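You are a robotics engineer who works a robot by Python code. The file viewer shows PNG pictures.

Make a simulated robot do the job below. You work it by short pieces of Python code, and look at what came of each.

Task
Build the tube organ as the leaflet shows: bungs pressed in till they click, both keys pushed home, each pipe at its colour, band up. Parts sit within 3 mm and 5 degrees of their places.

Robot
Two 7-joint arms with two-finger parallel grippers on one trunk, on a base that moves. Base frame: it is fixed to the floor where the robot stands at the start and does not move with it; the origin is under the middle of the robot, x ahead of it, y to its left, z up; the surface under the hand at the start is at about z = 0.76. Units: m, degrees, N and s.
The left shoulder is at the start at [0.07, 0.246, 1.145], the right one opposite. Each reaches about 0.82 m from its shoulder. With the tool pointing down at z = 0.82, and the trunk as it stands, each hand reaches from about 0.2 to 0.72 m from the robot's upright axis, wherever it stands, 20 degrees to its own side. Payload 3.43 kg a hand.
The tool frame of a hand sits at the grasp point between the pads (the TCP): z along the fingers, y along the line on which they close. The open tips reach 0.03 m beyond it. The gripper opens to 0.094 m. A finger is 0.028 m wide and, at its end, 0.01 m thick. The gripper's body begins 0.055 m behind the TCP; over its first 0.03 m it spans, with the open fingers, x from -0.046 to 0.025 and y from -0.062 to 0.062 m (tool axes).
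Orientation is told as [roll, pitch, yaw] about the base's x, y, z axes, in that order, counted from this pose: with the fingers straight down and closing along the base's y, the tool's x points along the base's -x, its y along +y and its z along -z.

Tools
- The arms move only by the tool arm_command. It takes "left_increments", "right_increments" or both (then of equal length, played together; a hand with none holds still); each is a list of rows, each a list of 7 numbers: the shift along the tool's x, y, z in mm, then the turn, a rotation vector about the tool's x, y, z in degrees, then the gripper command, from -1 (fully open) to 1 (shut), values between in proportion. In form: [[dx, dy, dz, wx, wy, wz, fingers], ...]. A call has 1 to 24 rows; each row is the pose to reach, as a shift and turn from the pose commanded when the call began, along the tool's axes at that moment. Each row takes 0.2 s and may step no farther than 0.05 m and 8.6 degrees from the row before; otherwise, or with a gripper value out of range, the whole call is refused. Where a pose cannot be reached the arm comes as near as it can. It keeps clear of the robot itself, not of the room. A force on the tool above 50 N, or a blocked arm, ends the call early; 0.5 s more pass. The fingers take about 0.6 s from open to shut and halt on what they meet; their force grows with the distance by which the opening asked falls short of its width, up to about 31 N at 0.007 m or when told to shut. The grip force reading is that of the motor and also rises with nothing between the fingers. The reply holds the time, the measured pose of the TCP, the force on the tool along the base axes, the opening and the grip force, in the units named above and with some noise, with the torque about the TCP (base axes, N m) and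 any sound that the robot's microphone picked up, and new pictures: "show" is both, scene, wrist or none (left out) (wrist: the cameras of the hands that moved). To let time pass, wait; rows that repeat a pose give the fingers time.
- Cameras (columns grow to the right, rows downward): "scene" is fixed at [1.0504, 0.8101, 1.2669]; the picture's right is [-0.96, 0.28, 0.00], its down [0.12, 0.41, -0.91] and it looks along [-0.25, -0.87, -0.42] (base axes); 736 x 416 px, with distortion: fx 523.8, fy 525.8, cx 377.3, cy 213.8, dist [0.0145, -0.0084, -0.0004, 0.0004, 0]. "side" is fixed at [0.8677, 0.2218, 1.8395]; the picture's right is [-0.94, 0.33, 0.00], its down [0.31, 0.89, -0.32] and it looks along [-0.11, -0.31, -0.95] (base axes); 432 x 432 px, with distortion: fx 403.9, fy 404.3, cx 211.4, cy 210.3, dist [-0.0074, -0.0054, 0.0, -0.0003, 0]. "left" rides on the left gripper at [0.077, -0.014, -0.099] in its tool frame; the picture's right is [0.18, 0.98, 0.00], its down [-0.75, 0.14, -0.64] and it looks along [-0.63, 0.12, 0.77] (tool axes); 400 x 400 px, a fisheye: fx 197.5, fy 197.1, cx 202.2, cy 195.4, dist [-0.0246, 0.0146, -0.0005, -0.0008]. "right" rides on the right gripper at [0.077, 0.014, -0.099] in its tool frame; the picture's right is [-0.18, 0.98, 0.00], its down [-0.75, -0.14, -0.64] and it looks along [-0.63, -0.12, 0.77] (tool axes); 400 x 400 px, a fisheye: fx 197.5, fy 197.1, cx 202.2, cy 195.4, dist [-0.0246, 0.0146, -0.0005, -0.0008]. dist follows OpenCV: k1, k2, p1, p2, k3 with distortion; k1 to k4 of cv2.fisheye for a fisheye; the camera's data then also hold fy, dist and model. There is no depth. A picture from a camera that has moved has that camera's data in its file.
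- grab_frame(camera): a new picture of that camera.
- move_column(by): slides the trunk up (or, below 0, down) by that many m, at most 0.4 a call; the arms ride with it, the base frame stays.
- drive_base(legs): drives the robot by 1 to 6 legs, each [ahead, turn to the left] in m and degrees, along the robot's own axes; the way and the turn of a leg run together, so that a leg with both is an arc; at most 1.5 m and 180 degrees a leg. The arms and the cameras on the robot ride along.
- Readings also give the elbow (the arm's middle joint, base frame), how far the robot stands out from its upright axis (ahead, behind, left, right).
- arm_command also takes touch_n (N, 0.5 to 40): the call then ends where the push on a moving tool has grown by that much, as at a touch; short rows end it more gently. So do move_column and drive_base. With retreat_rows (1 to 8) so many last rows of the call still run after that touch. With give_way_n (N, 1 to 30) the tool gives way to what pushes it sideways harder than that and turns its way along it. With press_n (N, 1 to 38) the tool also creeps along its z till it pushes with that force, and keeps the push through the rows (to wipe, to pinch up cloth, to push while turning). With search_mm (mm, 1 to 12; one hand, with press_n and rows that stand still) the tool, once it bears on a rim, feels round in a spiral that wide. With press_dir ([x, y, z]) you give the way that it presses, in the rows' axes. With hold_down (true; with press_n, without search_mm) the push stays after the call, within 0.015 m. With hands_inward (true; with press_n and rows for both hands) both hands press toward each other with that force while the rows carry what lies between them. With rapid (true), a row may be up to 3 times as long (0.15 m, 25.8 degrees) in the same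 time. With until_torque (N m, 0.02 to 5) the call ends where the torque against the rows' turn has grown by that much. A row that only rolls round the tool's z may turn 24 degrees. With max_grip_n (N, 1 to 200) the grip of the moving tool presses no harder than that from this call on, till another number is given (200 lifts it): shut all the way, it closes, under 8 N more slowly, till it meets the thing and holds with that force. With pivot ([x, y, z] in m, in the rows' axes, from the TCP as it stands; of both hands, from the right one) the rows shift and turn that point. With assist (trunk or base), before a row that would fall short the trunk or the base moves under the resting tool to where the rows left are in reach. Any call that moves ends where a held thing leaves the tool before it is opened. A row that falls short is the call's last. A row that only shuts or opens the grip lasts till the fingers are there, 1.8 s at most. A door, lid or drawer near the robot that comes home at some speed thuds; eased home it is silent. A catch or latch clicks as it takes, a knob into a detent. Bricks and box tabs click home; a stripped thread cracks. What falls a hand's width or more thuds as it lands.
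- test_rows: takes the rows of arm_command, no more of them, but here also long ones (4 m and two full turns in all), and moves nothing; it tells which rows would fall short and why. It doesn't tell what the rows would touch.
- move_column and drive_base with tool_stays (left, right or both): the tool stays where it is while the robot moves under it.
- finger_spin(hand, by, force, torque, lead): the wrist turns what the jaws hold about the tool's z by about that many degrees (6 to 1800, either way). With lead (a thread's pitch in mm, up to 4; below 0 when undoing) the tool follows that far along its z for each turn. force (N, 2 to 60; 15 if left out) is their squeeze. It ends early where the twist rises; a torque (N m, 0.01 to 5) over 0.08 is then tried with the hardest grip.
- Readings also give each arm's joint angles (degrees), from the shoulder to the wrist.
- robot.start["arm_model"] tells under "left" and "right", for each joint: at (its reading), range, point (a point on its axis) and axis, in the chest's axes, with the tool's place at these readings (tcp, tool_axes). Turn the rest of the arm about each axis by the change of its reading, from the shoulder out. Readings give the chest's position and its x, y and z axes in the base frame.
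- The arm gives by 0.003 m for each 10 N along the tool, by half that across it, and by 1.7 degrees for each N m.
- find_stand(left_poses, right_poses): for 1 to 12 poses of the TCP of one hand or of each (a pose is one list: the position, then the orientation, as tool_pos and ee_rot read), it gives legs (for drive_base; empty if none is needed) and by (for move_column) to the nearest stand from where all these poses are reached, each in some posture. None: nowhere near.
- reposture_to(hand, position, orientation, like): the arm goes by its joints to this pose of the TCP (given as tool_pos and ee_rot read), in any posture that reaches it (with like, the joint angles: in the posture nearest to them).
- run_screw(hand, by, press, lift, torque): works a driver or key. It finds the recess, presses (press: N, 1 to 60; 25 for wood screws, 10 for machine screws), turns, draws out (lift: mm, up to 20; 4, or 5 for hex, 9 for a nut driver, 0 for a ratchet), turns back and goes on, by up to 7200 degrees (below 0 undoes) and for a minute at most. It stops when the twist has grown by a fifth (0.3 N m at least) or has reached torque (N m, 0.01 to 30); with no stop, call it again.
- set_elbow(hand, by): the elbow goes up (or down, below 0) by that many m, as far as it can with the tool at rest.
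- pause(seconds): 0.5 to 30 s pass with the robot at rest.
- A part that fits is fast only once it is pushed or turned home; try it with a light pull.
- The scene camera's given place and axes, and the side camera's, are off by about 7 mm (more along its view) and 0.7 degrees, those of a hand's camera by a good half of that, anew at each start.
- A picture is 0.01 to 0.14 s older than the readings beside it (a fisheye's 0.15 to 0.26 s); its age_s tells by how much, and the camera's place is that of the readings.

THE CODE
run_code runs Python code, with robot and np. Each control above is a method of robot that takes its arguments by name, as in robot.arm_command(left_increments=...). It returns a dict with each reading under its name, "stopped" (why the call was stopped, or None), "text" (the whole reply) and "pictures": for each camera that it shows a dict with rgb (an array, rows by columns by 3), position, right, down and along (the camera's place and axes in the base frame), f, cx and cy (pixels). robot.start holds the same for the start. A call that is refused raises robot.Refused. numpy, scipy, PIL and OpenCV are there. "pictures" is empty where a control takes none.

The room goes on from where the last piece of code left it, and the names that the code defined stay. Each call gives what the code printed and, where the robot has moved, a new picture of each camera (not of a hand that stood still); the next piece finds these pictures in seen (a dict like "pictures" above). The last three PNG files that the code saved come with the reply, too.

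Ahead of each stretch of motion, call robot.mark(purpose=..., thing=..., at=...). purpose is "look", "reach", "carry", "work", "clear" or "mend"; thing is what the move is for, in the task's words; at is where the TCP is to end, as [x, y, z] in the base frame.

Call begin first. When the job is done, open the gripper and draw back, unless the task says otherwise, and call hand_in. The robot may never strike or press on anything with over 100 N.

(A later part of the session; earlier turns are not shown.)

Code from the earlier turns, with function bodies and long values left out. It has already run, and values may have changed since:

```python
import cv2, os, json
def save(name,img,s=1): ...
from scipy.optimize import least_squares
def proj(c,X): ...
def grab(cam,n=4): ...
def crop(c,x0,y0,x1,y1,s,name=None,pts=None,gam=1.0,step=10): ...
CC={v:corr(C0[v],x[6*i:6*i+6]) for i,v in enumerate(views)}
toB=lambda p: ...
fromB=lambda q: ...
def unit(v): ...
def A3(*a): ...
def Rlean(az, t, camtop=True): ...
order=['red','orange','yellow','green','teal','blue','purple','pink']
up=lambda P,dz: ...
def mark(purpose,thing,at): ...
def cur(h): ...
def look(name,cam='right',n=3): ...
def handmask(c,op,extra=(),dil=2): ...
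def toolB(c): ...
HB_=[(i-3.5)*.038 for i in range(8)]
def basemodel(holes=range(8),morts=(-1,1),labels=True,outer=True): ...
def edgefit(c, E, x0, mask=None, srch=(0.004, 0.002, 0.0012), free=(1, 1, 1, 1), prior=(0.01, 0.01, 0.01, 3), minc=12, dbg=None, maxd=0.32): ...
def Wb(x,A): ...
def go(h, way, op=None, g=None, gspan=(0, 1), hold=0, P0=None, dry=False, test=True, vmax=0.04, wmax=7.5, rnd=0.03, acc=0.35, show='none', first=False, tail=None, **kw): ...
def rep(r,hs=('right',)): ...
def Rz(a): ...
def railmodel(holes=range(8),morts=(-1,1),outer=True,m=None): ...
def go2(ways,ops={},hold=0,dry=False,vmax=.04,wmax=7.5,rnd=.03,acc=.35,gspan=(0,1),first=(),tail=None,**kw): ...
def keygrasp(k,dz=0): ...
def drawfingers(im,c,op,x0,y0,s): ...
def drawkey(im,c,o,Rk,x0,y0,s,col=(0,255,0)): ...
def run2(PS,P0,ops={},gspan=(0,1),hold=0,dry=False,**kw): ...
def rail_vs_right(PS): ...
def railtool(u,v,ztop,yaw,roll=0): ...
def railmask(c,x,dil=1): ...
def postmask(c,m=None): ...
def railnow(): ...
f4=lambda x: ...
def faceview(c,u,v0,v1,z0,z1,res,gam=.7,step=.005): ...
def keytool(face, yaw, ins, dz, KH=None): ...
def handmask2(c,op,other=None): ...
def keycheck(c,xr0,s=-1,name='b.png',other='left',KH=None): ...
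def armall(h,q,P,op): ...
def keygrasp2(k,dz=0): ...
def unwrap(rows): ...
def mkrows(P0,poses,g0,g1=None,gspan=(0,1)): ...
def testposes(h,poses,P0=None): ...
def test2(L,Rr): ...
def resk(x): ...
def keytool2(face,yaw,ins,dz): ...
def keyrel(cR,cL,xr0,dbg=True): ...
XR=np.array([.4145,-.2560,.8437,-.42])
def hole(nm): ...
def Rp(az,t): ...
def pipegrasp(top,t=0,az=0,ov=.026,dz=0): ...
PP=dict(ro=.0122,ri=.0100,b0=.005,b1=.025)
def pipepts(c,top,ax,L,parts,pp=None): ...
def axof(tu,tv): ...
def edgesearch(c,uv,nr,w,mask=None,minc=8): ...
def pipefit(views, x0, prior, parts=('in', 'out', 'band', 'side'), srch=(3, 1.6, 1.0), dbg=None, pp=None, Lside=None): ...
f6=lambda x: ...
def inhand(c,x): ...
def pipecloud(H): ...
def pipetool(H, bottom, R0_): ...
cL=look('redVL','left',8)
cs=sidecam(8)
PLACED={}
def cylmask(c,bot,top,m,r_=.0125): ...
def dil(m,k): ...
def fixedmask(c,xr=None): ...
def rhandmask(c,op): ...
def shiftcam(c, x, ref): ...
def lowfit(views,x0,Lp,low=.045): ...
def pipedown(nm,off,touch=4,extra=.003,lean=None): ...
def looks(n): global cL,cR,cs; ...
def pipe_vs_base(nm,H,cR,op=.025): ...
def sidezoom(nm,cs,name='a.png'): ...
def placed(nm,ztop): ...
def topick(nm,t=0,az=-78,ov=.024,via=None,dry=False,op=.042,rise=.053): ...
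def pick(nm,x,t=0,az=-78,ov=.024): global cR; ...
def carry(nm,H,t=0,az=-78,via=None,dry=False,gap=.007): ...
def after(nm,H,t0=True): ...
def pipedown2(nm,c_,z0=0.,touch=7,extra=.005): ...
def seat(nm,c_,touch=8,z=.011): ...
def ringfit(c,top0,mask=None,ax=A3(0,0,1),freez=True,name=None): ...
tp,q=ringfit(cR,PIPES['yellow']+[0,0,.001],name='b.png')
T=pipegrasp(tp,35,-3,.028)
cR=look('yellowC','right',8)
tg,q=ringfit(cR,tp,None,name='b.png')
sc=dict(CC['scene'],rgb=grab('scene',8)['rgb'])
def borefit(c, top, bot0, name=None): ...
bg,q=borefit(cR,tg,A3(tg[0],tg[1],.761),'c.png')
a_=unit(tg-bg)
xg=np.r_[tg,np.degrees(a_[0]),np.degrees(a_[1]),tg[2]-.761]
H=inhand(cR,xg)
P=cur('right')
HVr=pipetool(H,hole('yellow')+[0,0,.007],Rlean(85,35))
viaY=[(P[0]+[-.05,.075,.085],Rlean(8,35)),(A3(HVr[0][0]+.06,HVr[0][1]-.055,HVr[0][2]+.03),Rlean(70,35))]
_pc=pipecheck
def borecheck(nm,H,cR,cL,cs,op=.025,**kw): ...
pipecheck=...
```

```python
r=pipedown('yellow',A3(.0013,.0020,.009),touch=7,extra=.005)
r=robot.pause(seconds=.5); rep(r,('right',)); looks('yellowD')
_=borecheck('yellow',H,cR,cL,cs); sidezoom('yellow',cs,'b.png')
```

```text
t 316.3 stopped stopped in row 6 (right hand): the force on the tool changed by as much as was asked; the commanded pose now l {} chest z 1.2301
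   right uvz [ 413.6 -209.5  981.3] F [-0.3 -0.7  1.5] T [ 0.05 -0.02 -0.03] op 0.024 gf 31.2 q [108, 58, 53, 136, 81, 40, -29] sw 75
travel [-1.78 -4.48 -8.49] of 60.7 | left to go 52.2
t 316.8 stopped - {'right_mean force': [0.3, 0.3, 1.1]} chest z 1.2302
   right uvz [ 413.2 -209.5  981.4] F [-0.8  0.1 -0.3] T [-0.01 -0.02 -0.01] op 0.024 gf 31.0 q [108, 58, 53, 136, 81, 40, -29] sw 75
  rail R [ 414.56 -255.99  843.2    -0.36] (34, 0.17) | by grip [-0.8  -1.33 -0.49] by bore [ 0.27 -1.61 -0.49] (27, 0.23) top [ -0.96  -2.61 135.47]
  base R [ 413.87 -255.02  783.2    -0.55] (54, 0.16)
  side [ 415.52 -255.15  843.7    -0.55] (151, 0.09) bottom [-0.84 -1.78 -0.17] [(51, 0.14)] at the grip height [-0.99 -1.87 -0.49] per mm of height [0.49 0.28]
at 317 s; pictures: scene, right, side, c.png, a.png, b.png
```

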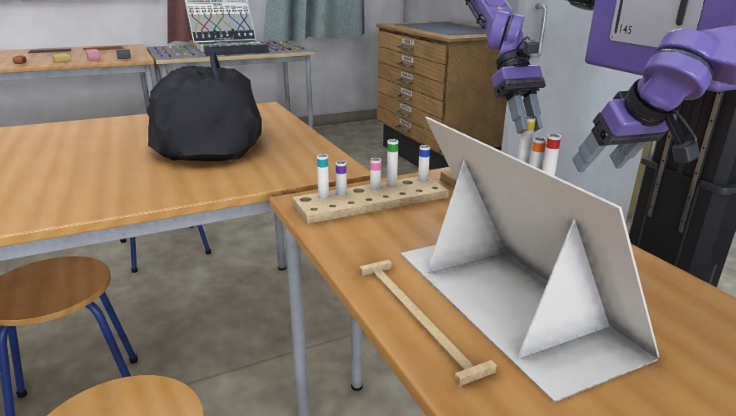

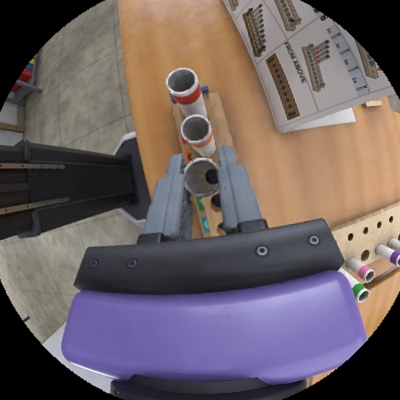

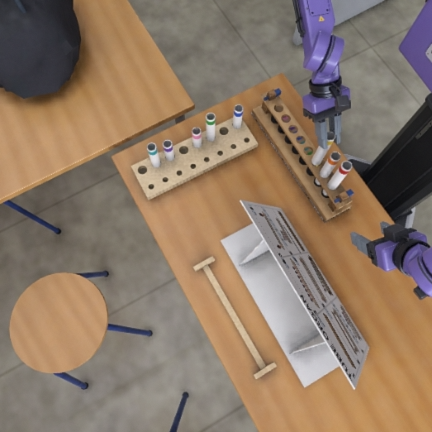

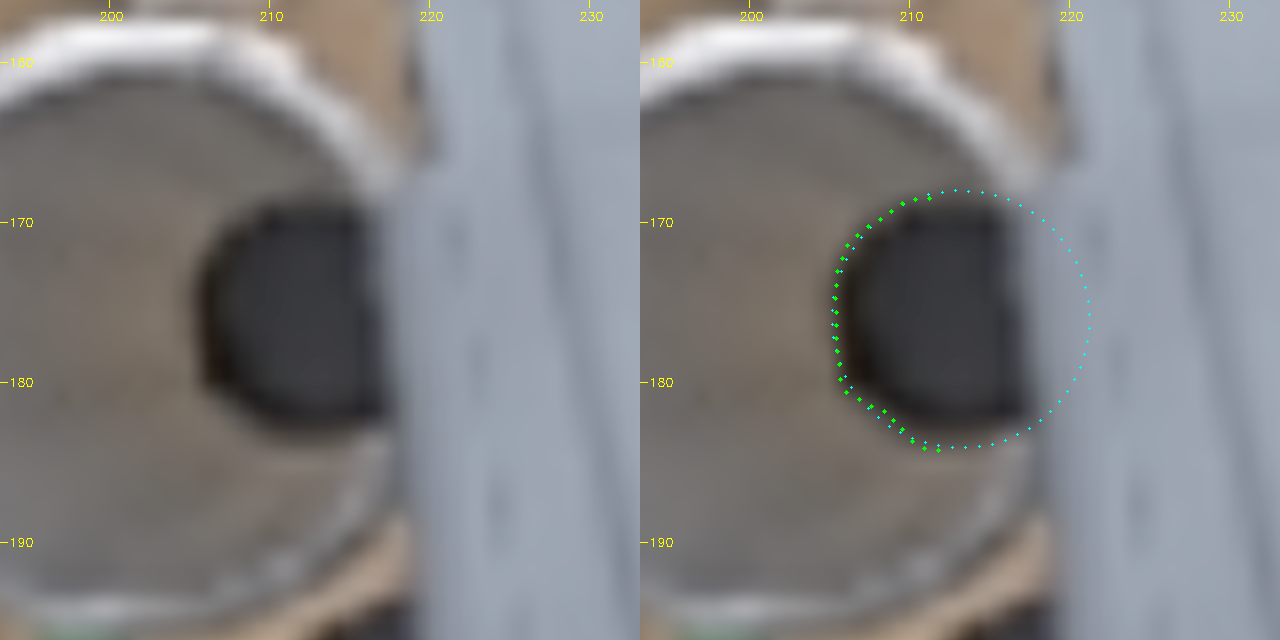

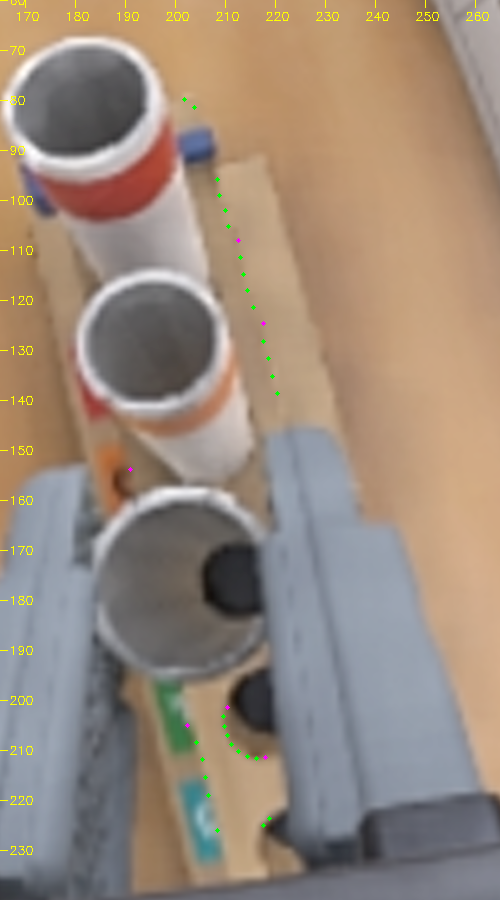

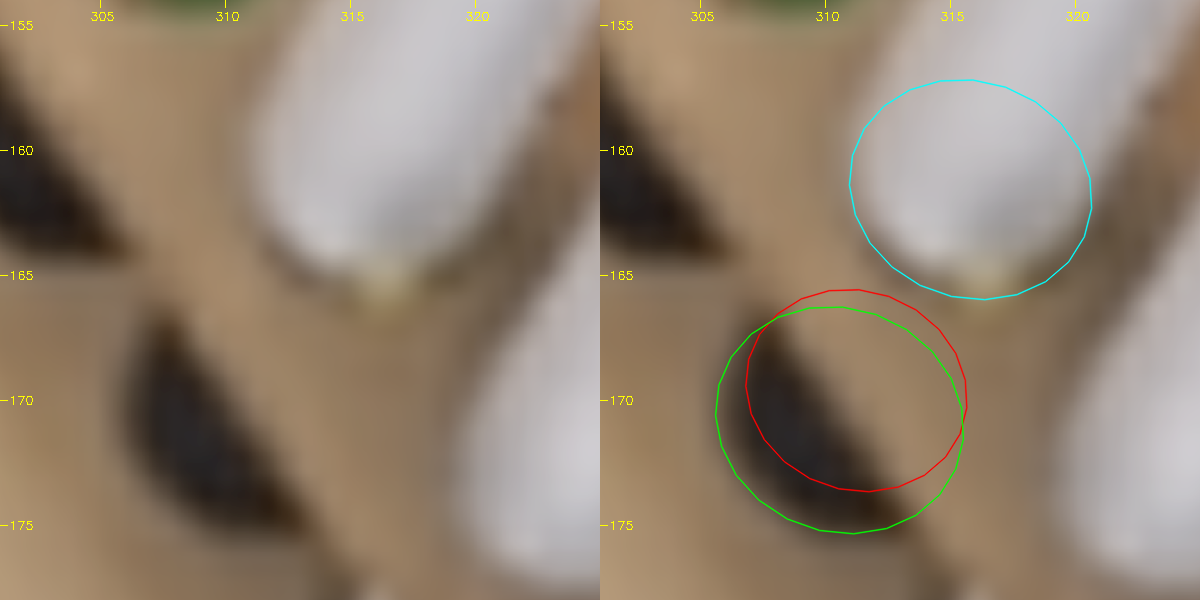

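```python
r=pipedown2('yellow',[.0004,.0017,0])
r=robot.pause(seconds=.5); rep(r,('right',)); looks('yellowD2')
def borecheck2(nm,H):
    p,R=toolB(cR); top=p+R@H['top']; ax=R@H['ax']; bot=top-ax*H['L']; j=7-order.index(nm)
    tg,q=ringfit(cR,top,None,freez=False); b,qb=borefit(cR,tg,bot,'c.png')
    own=handmask(cR,.025); m=np.maximum(own,dil(cylmask(cR,top-ax*(top[2]-.8437),top,fixedmask(cR),.014),2))
    x,q,_=edgefit(cR,railmodel(morts=[]),XR,m,srch=(.005,.003,.002),free=(1,1,1,1),prior=(.01,.01,.0015,.4),minc=5,maxd=.36); h=Wb(x,np.array([0,HB_[j]]))
    print('  rail R',f4(x),q,'| by grip',f4(bot-h),'by bore',f4(b-h),qb,'top',f4(tg-h)); sidezoom(nm,cs,'b.png')
borecheck2('yellow',H)
```

```text
t 321.5 stopped stopped in row 20 (right hand): the force on the tool changed by as much as was asked; the commanded pose now  {} chest z 1.2301
   right uvz [ 413.9 -206.9  931. ] F [0.9 0.3 0.4] T [ 0.02 -0.02  0.03] op 0.024 gf 30.9 q [101, 54, 50, 132, 75, 33, -24] sw 74
travel [  0.99   3.15 -50.4 ] of 51.7 | left to go 1.3
t 322.1 stopped - {'right_mean force': [0.7, 0.4, 0.2]} chest z 1.2302
   right uvz [ 413.8 -206.9  931. ] F [-0.6  0.9 -0.4] T [ 0.05 -0.01  0.  ] op 0.024 gf 31.1 q [101, 54, 50, 132, 74, 33, -24] sw 74
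  rail R [ 414.61 -255.03  843.09   -0.39] (38, 0.33) | by grip [  0.11   0.91 -50.79] by bore [ -0.04   0.8  -50.79] (30, 0.11) top [-0.12 -0.53 85.18]
at 322 s; pictures: scene, right, side, c.png, b.png
```

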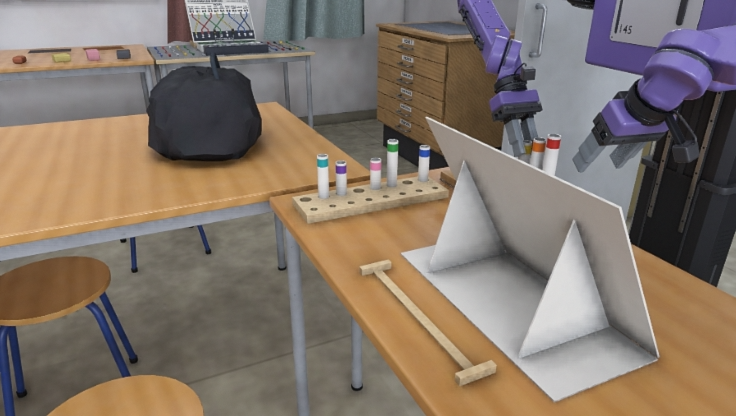

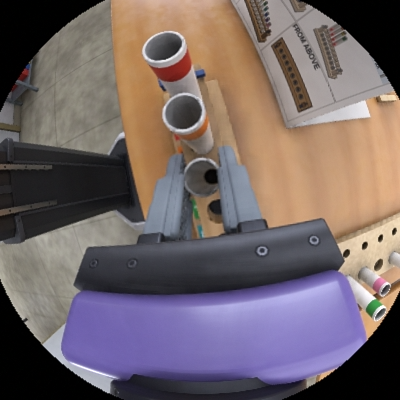

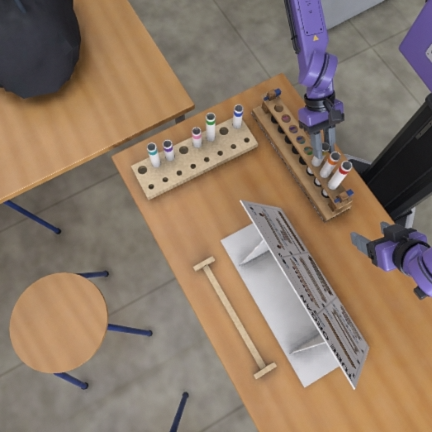

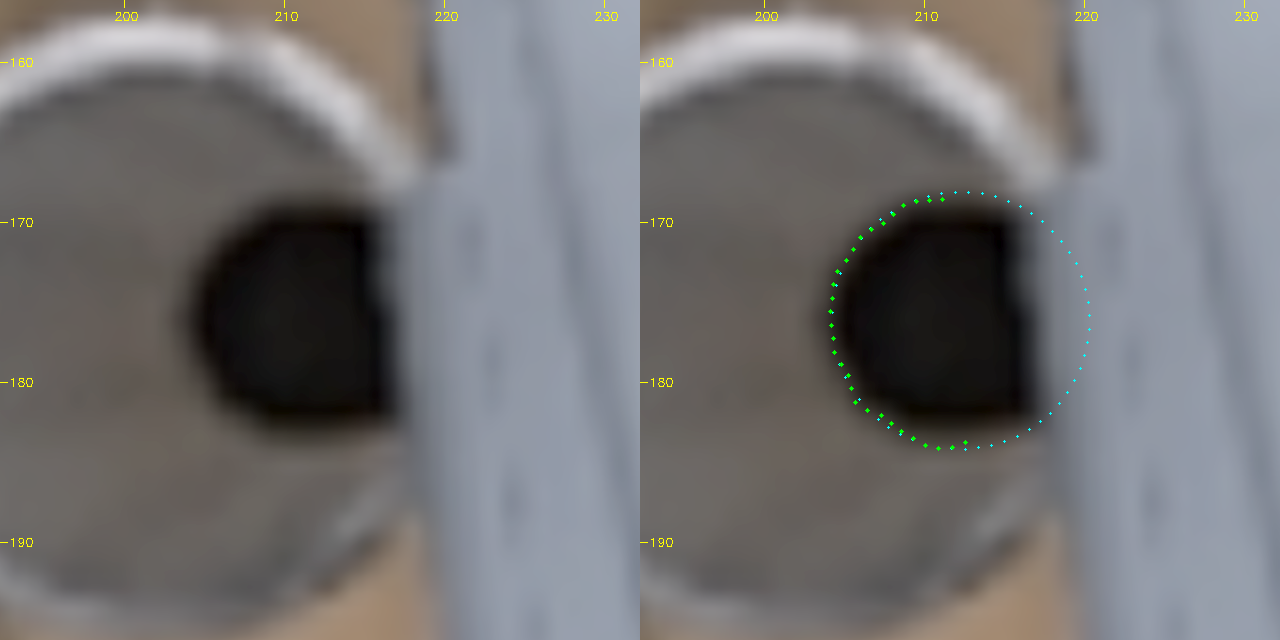

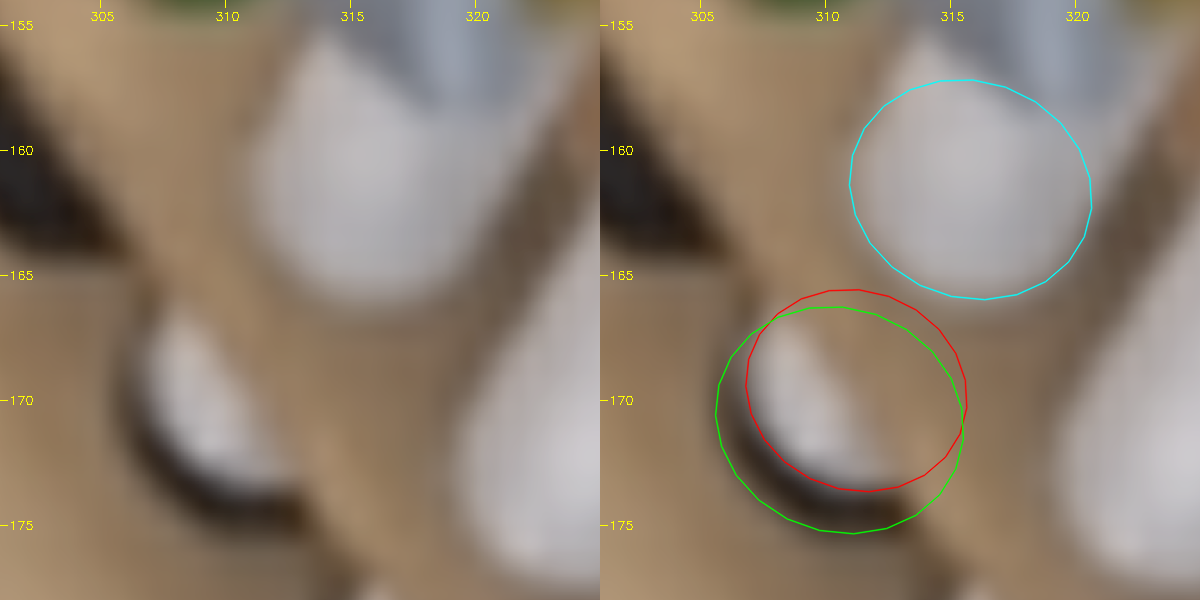

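```python
placed('yellow',.9285)
topick('green',t=0,az=0,ov=.026,dry=True)
```

```text
{'arm': {}, 'hand': {'pipes': (20, 15), 'orange': (7, 0), 'yellow': (7, 0)}} end q [107.  44.  47.  87.  86.  71.  11.] sw [74. 74. 71. 67. 63. 59.] err 0.0
16 rows
every row is in reach
at 322 s; pictures: scene, side
```

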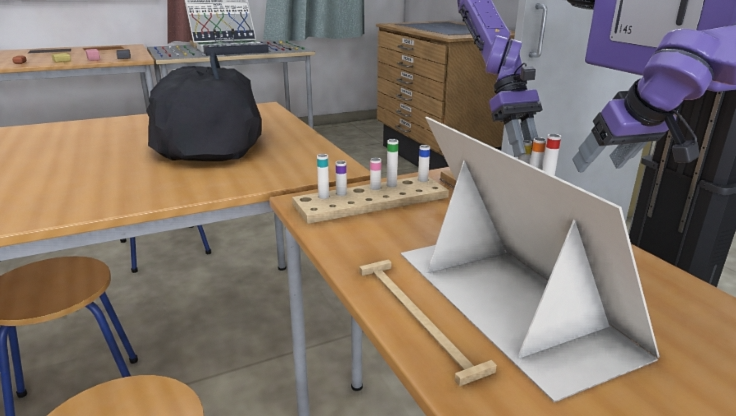

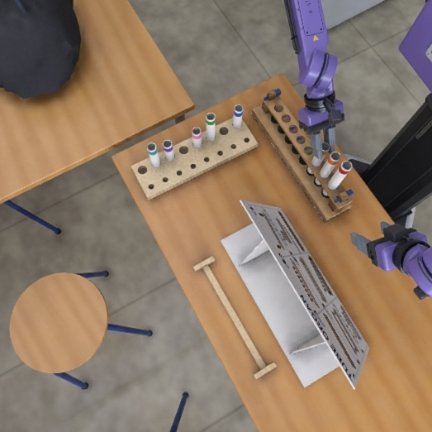

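```python
x=topick('green',t=0,az=0,ov=.026)
```

```text
{'arm': {}, 'hand': {'pipes': (20, 15), 'orange': (7, 0), 'yellow': (7, 0)}} end q [107.  44.  47.  87.  86.  71.  11.] sw [74. 74. 71. 67. 63. 59.] err 0.0
16 rows
t 326.2 stopped - {'right_mean force': [0.6, 0.3, -0.1]} chest z 1.2303
   right uvz [ 606.7 -434.4  932.9] F [0.3 0.2 0.3] T [-0.02 -0.01 -0.01] op 0.0421 gf 0.1 q [108, 44, 47, 88, 86, 72, 12] sw 59
      cam-pose [ 606.3 -436.2  932.8] off aim [-1.7 -1.4  1.5] [-0.13 -0.01 -0.22]
pipe [ 607.88 -433.83  890.05   -0.07    0.08  108.3 ] {'in': (36, 0.19), 'out': (8, 0.35), 'b0': (13, 0.1), 'b1': (13, 0.1), 'side': (64, 0.3)} from hand [  1.58   2.39 -42.7 ]
at 326 s; pictures: scene, right, side, b.png, a.png
```

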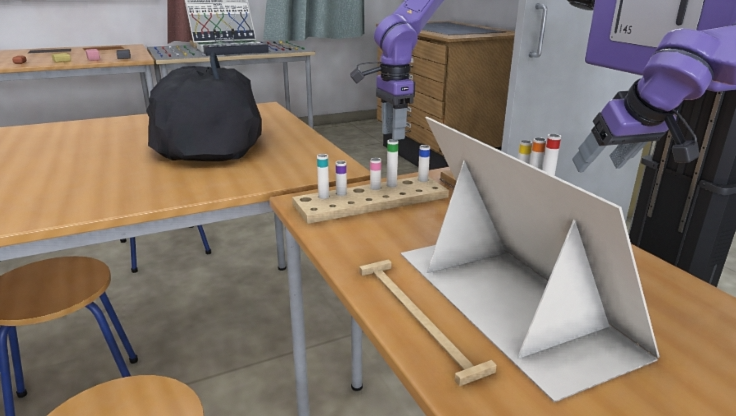

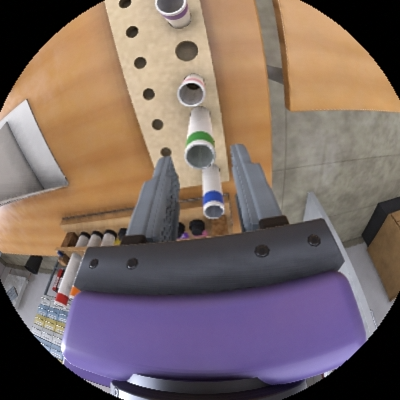

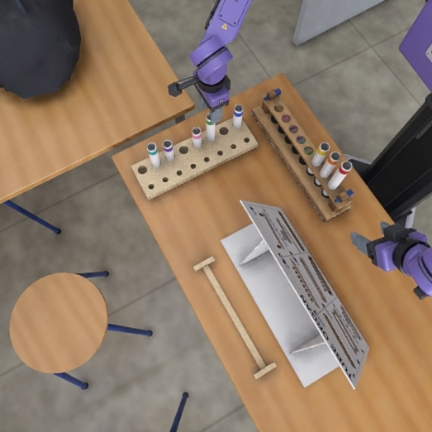

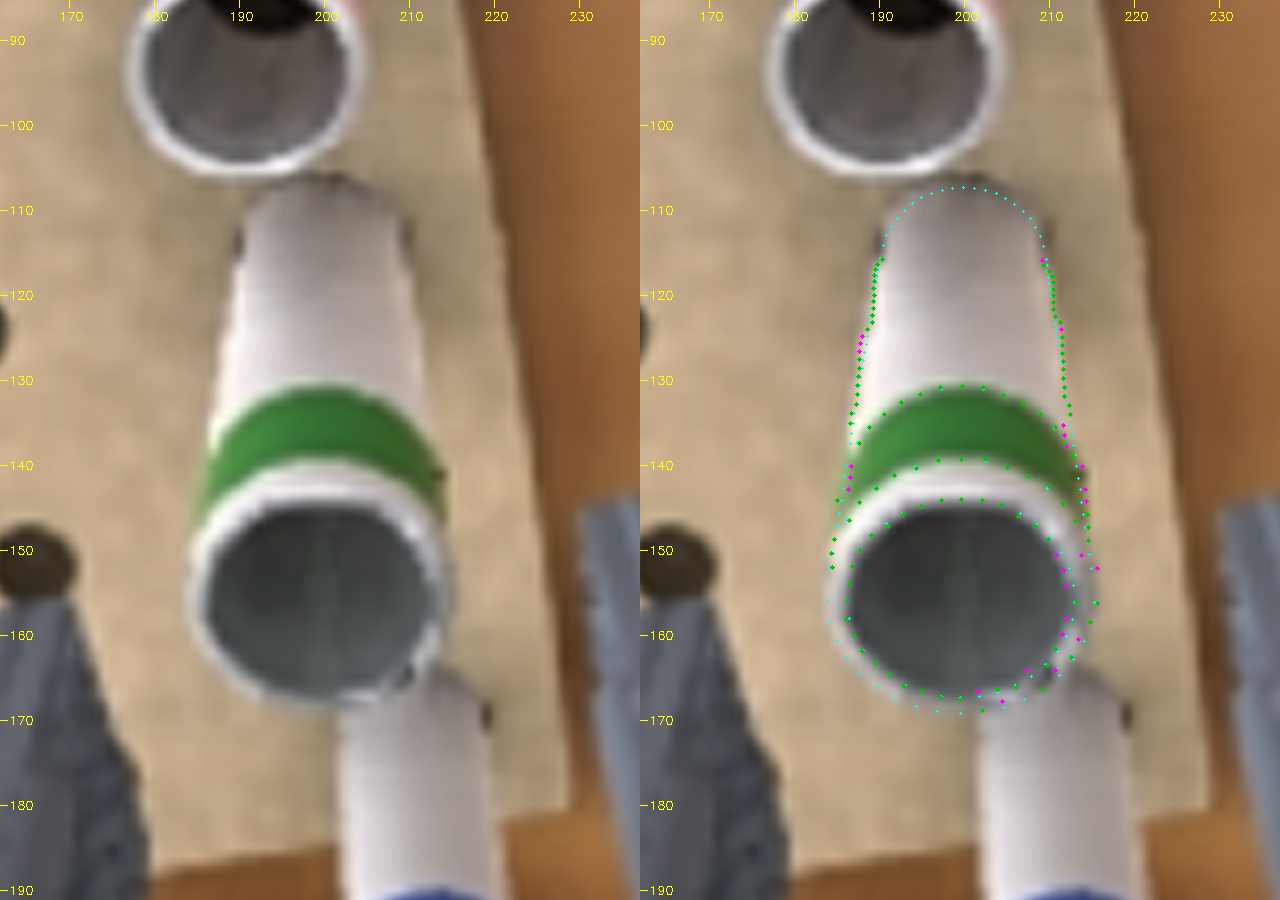

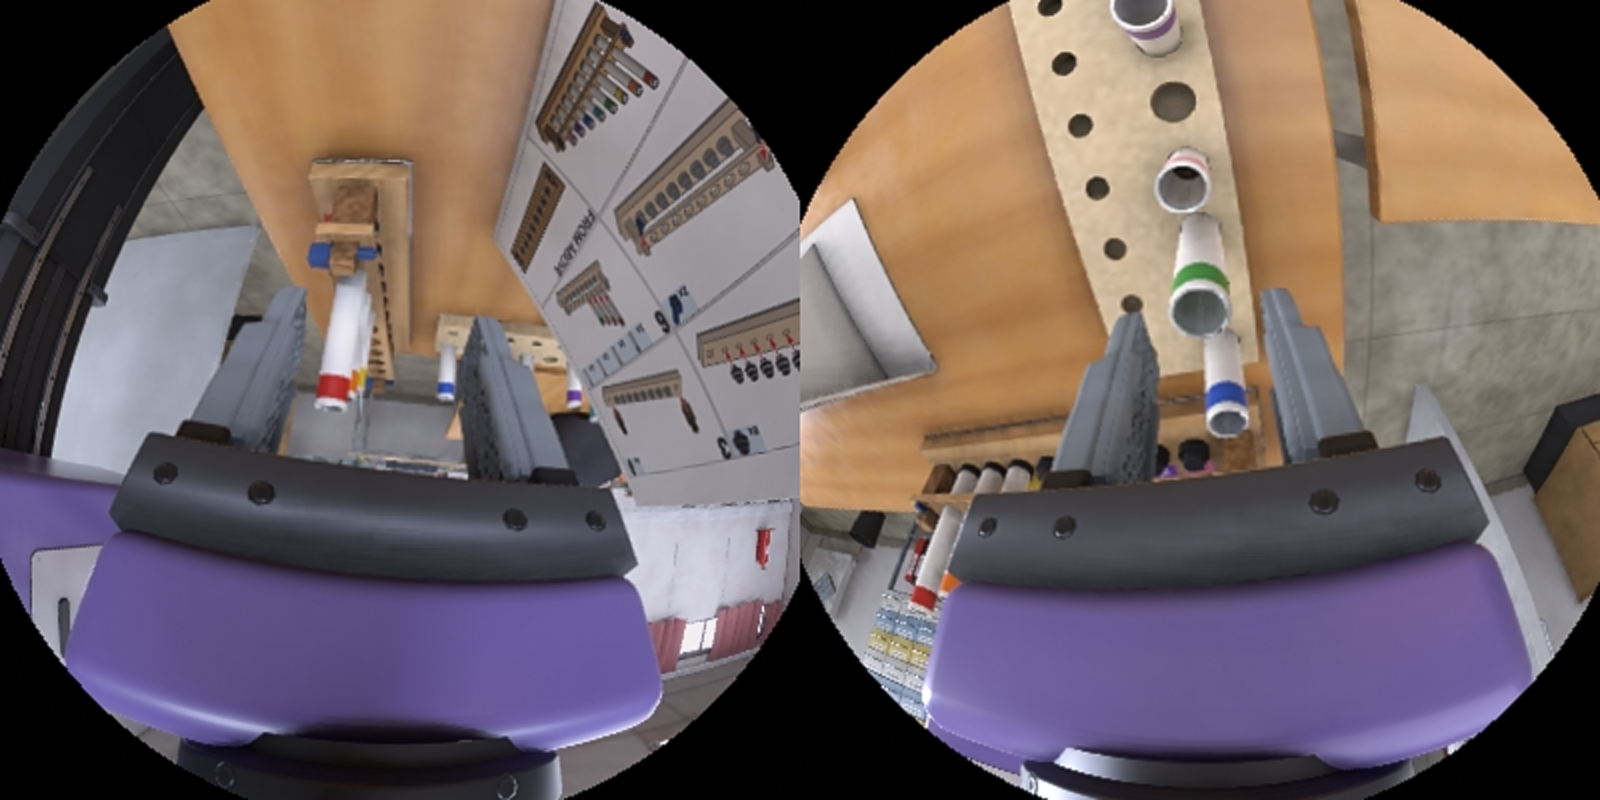

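```python
H=pick('green',x,az=0,ov=.025)
off,x2,off1=carry('green',H,gap=.006)
```

```text
t 328.3 stopped - {'right_mean force': [0.4, -0.1, 0.1]} chest z 1.2303
   right uvz [ 608.7 -432.7  894.4] F [ 1.1 -0.3  0.1] T [ 0.01 -0.02 -0.02] op 0.0242 gf 30.6 q [102, 42, 47, 85, 86, 68, 12] sw 58
      cam-pose [ 608.8 -433.4  894.3] off aim [ 1.   0.4 -2.8] [-0.2   0.09  0.25]
gripped [ 609.49 -433.58  891.69   -0.07    0.14  130.69] in hand [0.65 0.2  2.58] [-0.003  0.001 -1.   ]
{'arm': {}, 'hand': {'yellow': (26, 13)}, 'held': {'table': (28, 0), 'pipes': (16, 0), 'tray': (10, 0), 'rail': (7, 13), 'yellow': (13, 13)}} end q [115.  37.  56. 131.  73.  75. 141.] sw [59. 61. 63. 64. 65.] err 0.0
15 rows
t 331.8 stopped - {'right_mean force': [0.3, 0.1, -0.6]} chest z 1.2303
   right uvz [ 413.2 -234.   986.5] F [ 0.3  0.7 -0.1] T [-0.02 -0.02 -0.01] op 0.0242 gf 31.1 q [115, 37, 57, 131, 74, 76, 141] sw 66
      cam-pose [ 414.  -235.4  985.4] off aim [-0.7  0.9  2.4] [ 0.03  0.4  -0.18]
  rail R [ 414.8  -255.94  841.59   -0.57] (161, 0.19)
  rail S [ 415.03 -254.95  843.7    -0.42] (123, 0.09)
  by the grip [-2.03  0.88 10.49] lean [ 0.4  -0.03]
  right cam   [-2.06  1.69 11.03] lean [ 0.43 -0.41] L 130.2
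  all cams    [-2.08  2.18  9.37] lean [ 0.35 -0.5 ] L 131.7 [(51, 0.1), (53, 0.07)]
at 332 s; pictures: scene, right, side, c.png, b.png, a.png
```

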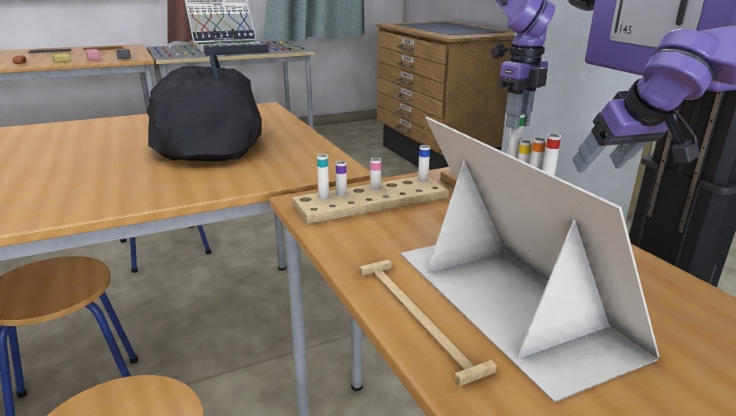

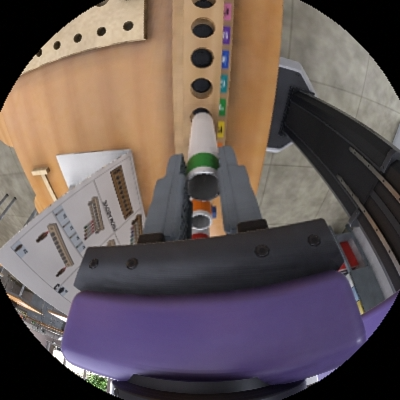

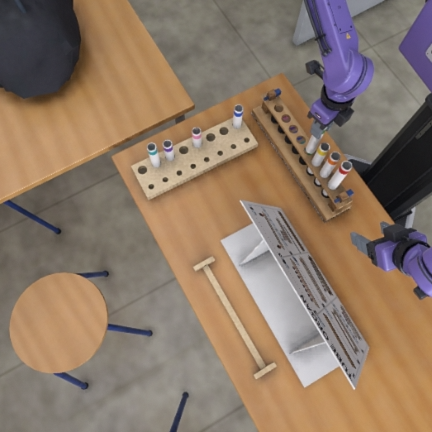

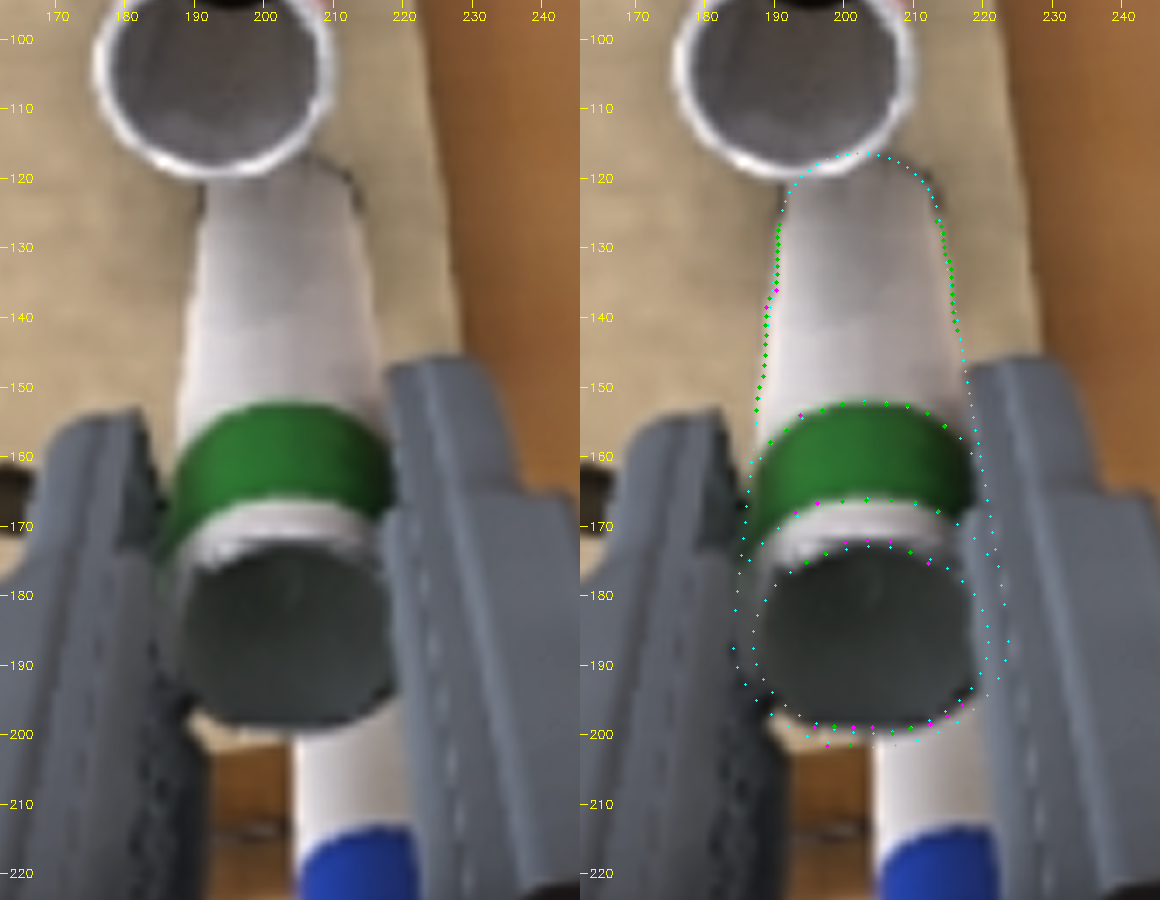

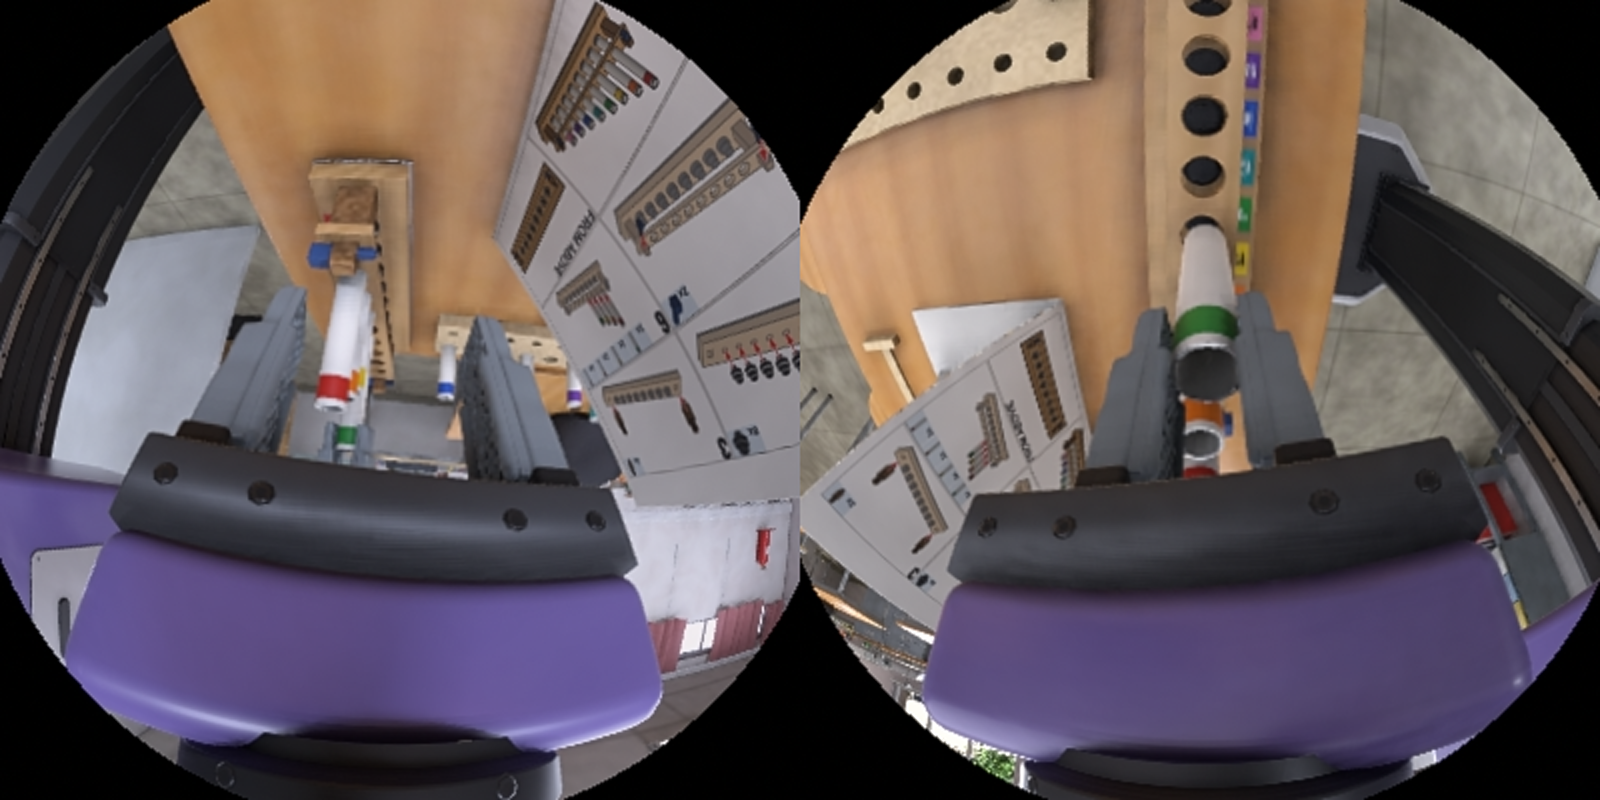

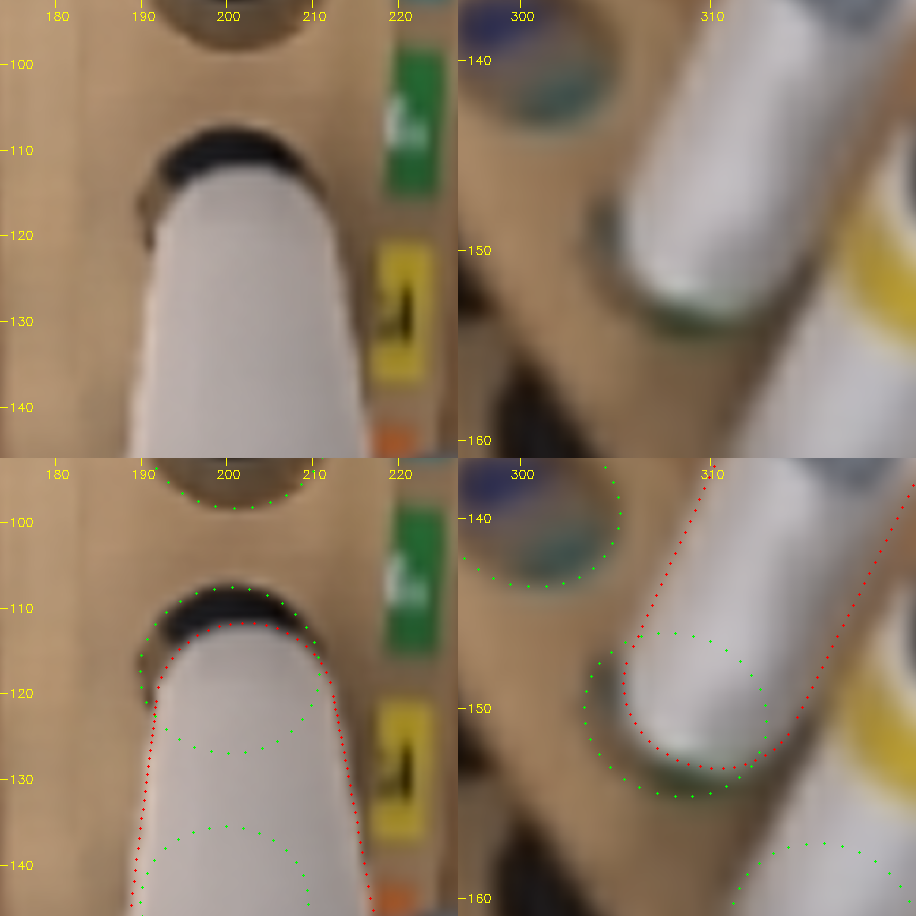

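```python
H['L']=x2[5]
r=pipedown('green',A3(-.0017,.0019,off[2]),touch=6,extra=.004)
def after2(nm,H,P_before=None):
    r=robot.pause(seconds=.5); rep(r,('right',)); looks(nm+'D')
    xr_,x1=pipe_vs_base(nm,H,cR); b=x1[2]-H['L']-xr_[2]
    if b>-.006: return pipecheck(nm,H,cR,cL,cs,Lp=.0005,use=(1,0,1))
    sidezoom(nm,cs)
o=after2('green',H)
```

```text
t 335.2 stopped stopped in row 14 (right hand): the force on the tool changed by as much as was asked; the commanded pose now  {} chest z 1.2304
   right uvz [ 416.2 -236.8  938.7] F [ 0.9 -0.2  1. ] T [ 0.01 -0.03  0.03] op 0.0242 gf 31.0 q [109, 35, 53, 128, 68, 71, 144] sw 66
travel [  2.72  -4.22 -47.95] of 61.1 | left to go 13.1
t 335.7 stopped - {'right_mean force': [-0.7, -0.4, -0.2]} chest z 1.2305
   right uvz [ 416.2 -236.8  938.8] F [-0.2 -0.2  0.8] T [-0.02  0.    0.03] op 0.0242 gf 31.2 q [109, 35, 53, 128, 68, 71, 144] sw 66
rail [ 415.23 -256.36  844.09   -0.45] lean [ 0.49 -0.38] top-hole [ 1.32 -2.73 90.43] at rail [ 0.54 -2.12] bottom [  0.19  -1.84 -41.31]
at 336 s; pictures: scene, right, side, a.png
```

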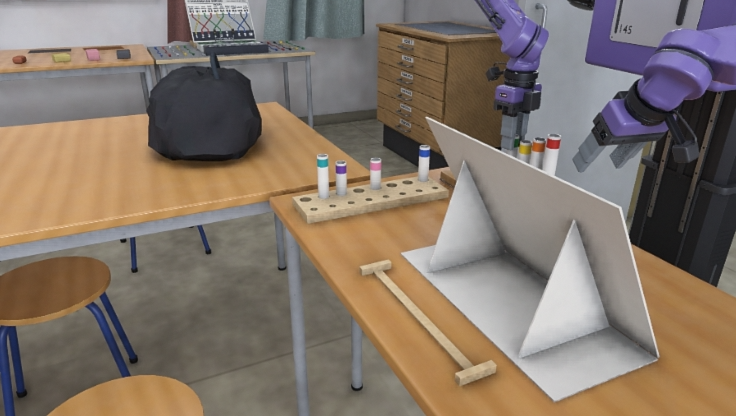

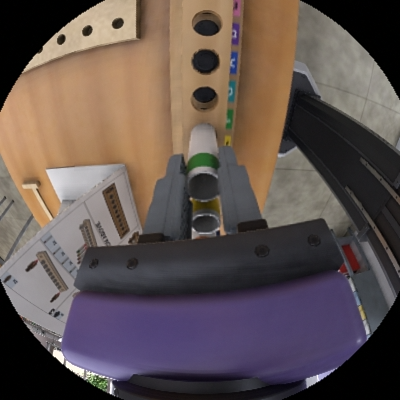

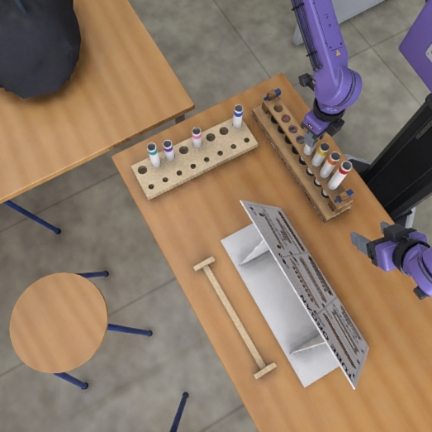

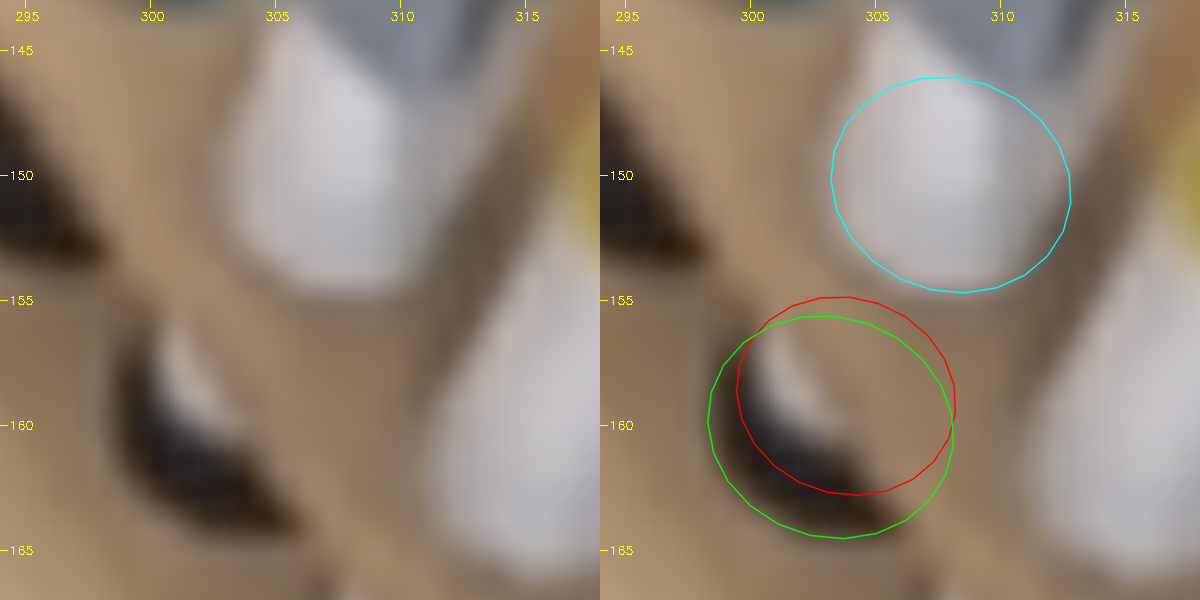

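```python
r=seat('green',[-.0005,.0012,0])
o=after2('green',H)
```

```text
t 337.6 stopped stopped in row 7 (right hand): the force on the tool changed by as much as was asked; the commanded pose now l {} chest z 1.2303
   right uvz [ 416.4 -235.4  936.5] F [-1.1 -0.6  0.6] T [-0.09  0.07 -0.01] op 0.0242 gf 31.2 q [109, 34, 53, 128, 67, 71, 144] sw 66
travel [-1.31  3.47 -1.01]
t 338.1 stopped - {'right_mean force': [0.0, -0.9, 0.2]} chest z 1.2305
   right uvz [ 416.4 -235.3  936.5] F [-0.2 -0.5  0.3] T [-0.12  0.07 -0.01] op 0.0242 gf 30.9 q [109, 34, 53, 128, 67, 71, 144] sw 66
rail [ 414.59 -254.08  844.3    -0.49] lean [ 0.35 -0.09] top-hole [ 0.45 -1.59 89.45] at rail [-0.09 -1.44] bottom [ -0.35  -1.37 -42.3 ]
at 338 s; pictures: scene, side, a.png
```

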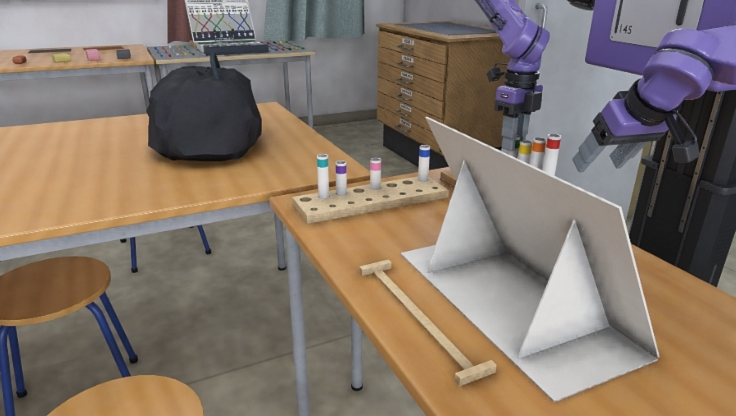

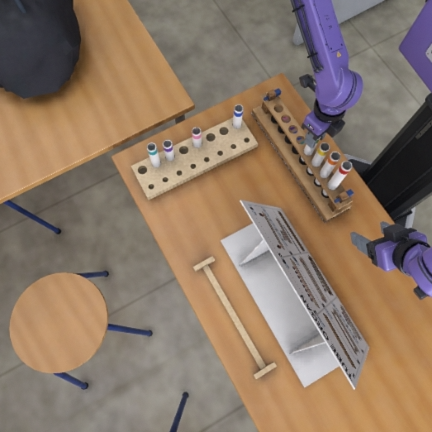

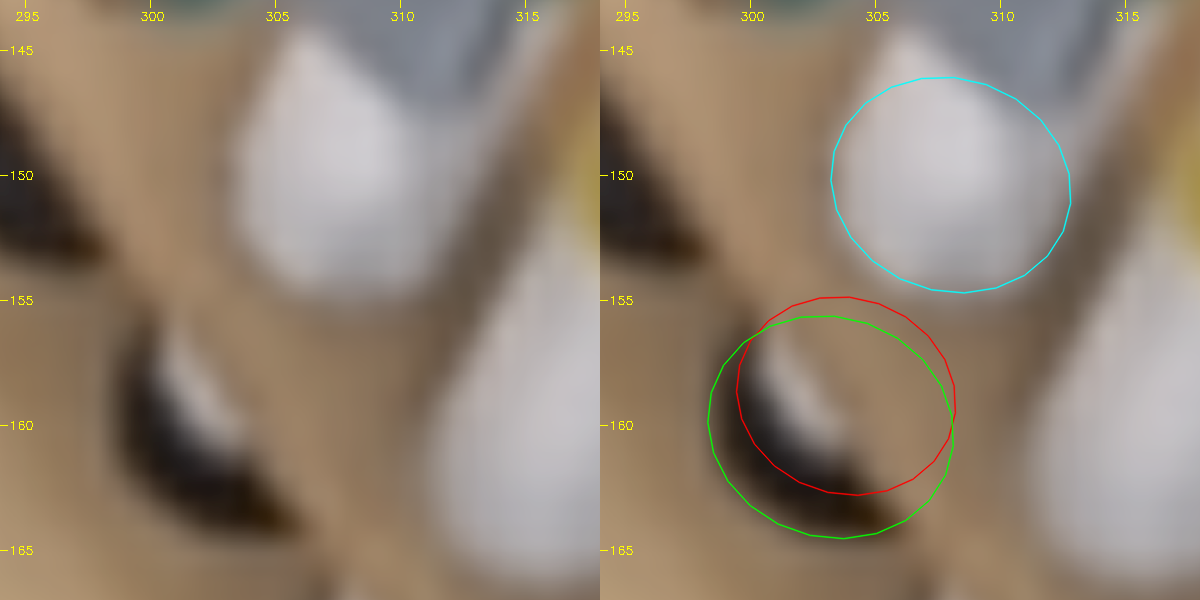

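```python
r=seat('green',[-.0006,-.0009,0],touch=10,z=.009)
o=after2('green',H)
```

```text
t 340.9 stopped stopped in row 10 (right hand): the force on the tool changed by as much as was asked; the commanded pose now  {} chest z 1.2303
   right uvz [ 415.8 -235.5  926.8] F [0.3 0.4 0.8] T [-0.01  0.08  0.  ] op 0.0242 gf 30.7 q [107, 34, 53, 128, 66, 70, 145] sw 66
travel [-0.07 -1.54 -9.28]
t 341.4 stopped - {'right_mean force': [-0.6, -0.1, 0.2]} chest z 1.2304
   right uvz [ 415.9 -235.5  926.8] F [-0.7 -0.1  0.1] T [ 0.04  0.1  -0.01] op 0.0242 gf 31.6 q [107, 34, 53, 128, 66, 70, 145] sw 66
rail [ 414.89 -255.38  845.25   -0.33] lean [ 0.25 -0.15] top-hole [ 0.23 -1.77 79.12] at rail [-0.12 -1.56] bottom [ -0.35  -1.42 -52.62]
at 341 s; pictures: scene, right, side, a.png
```

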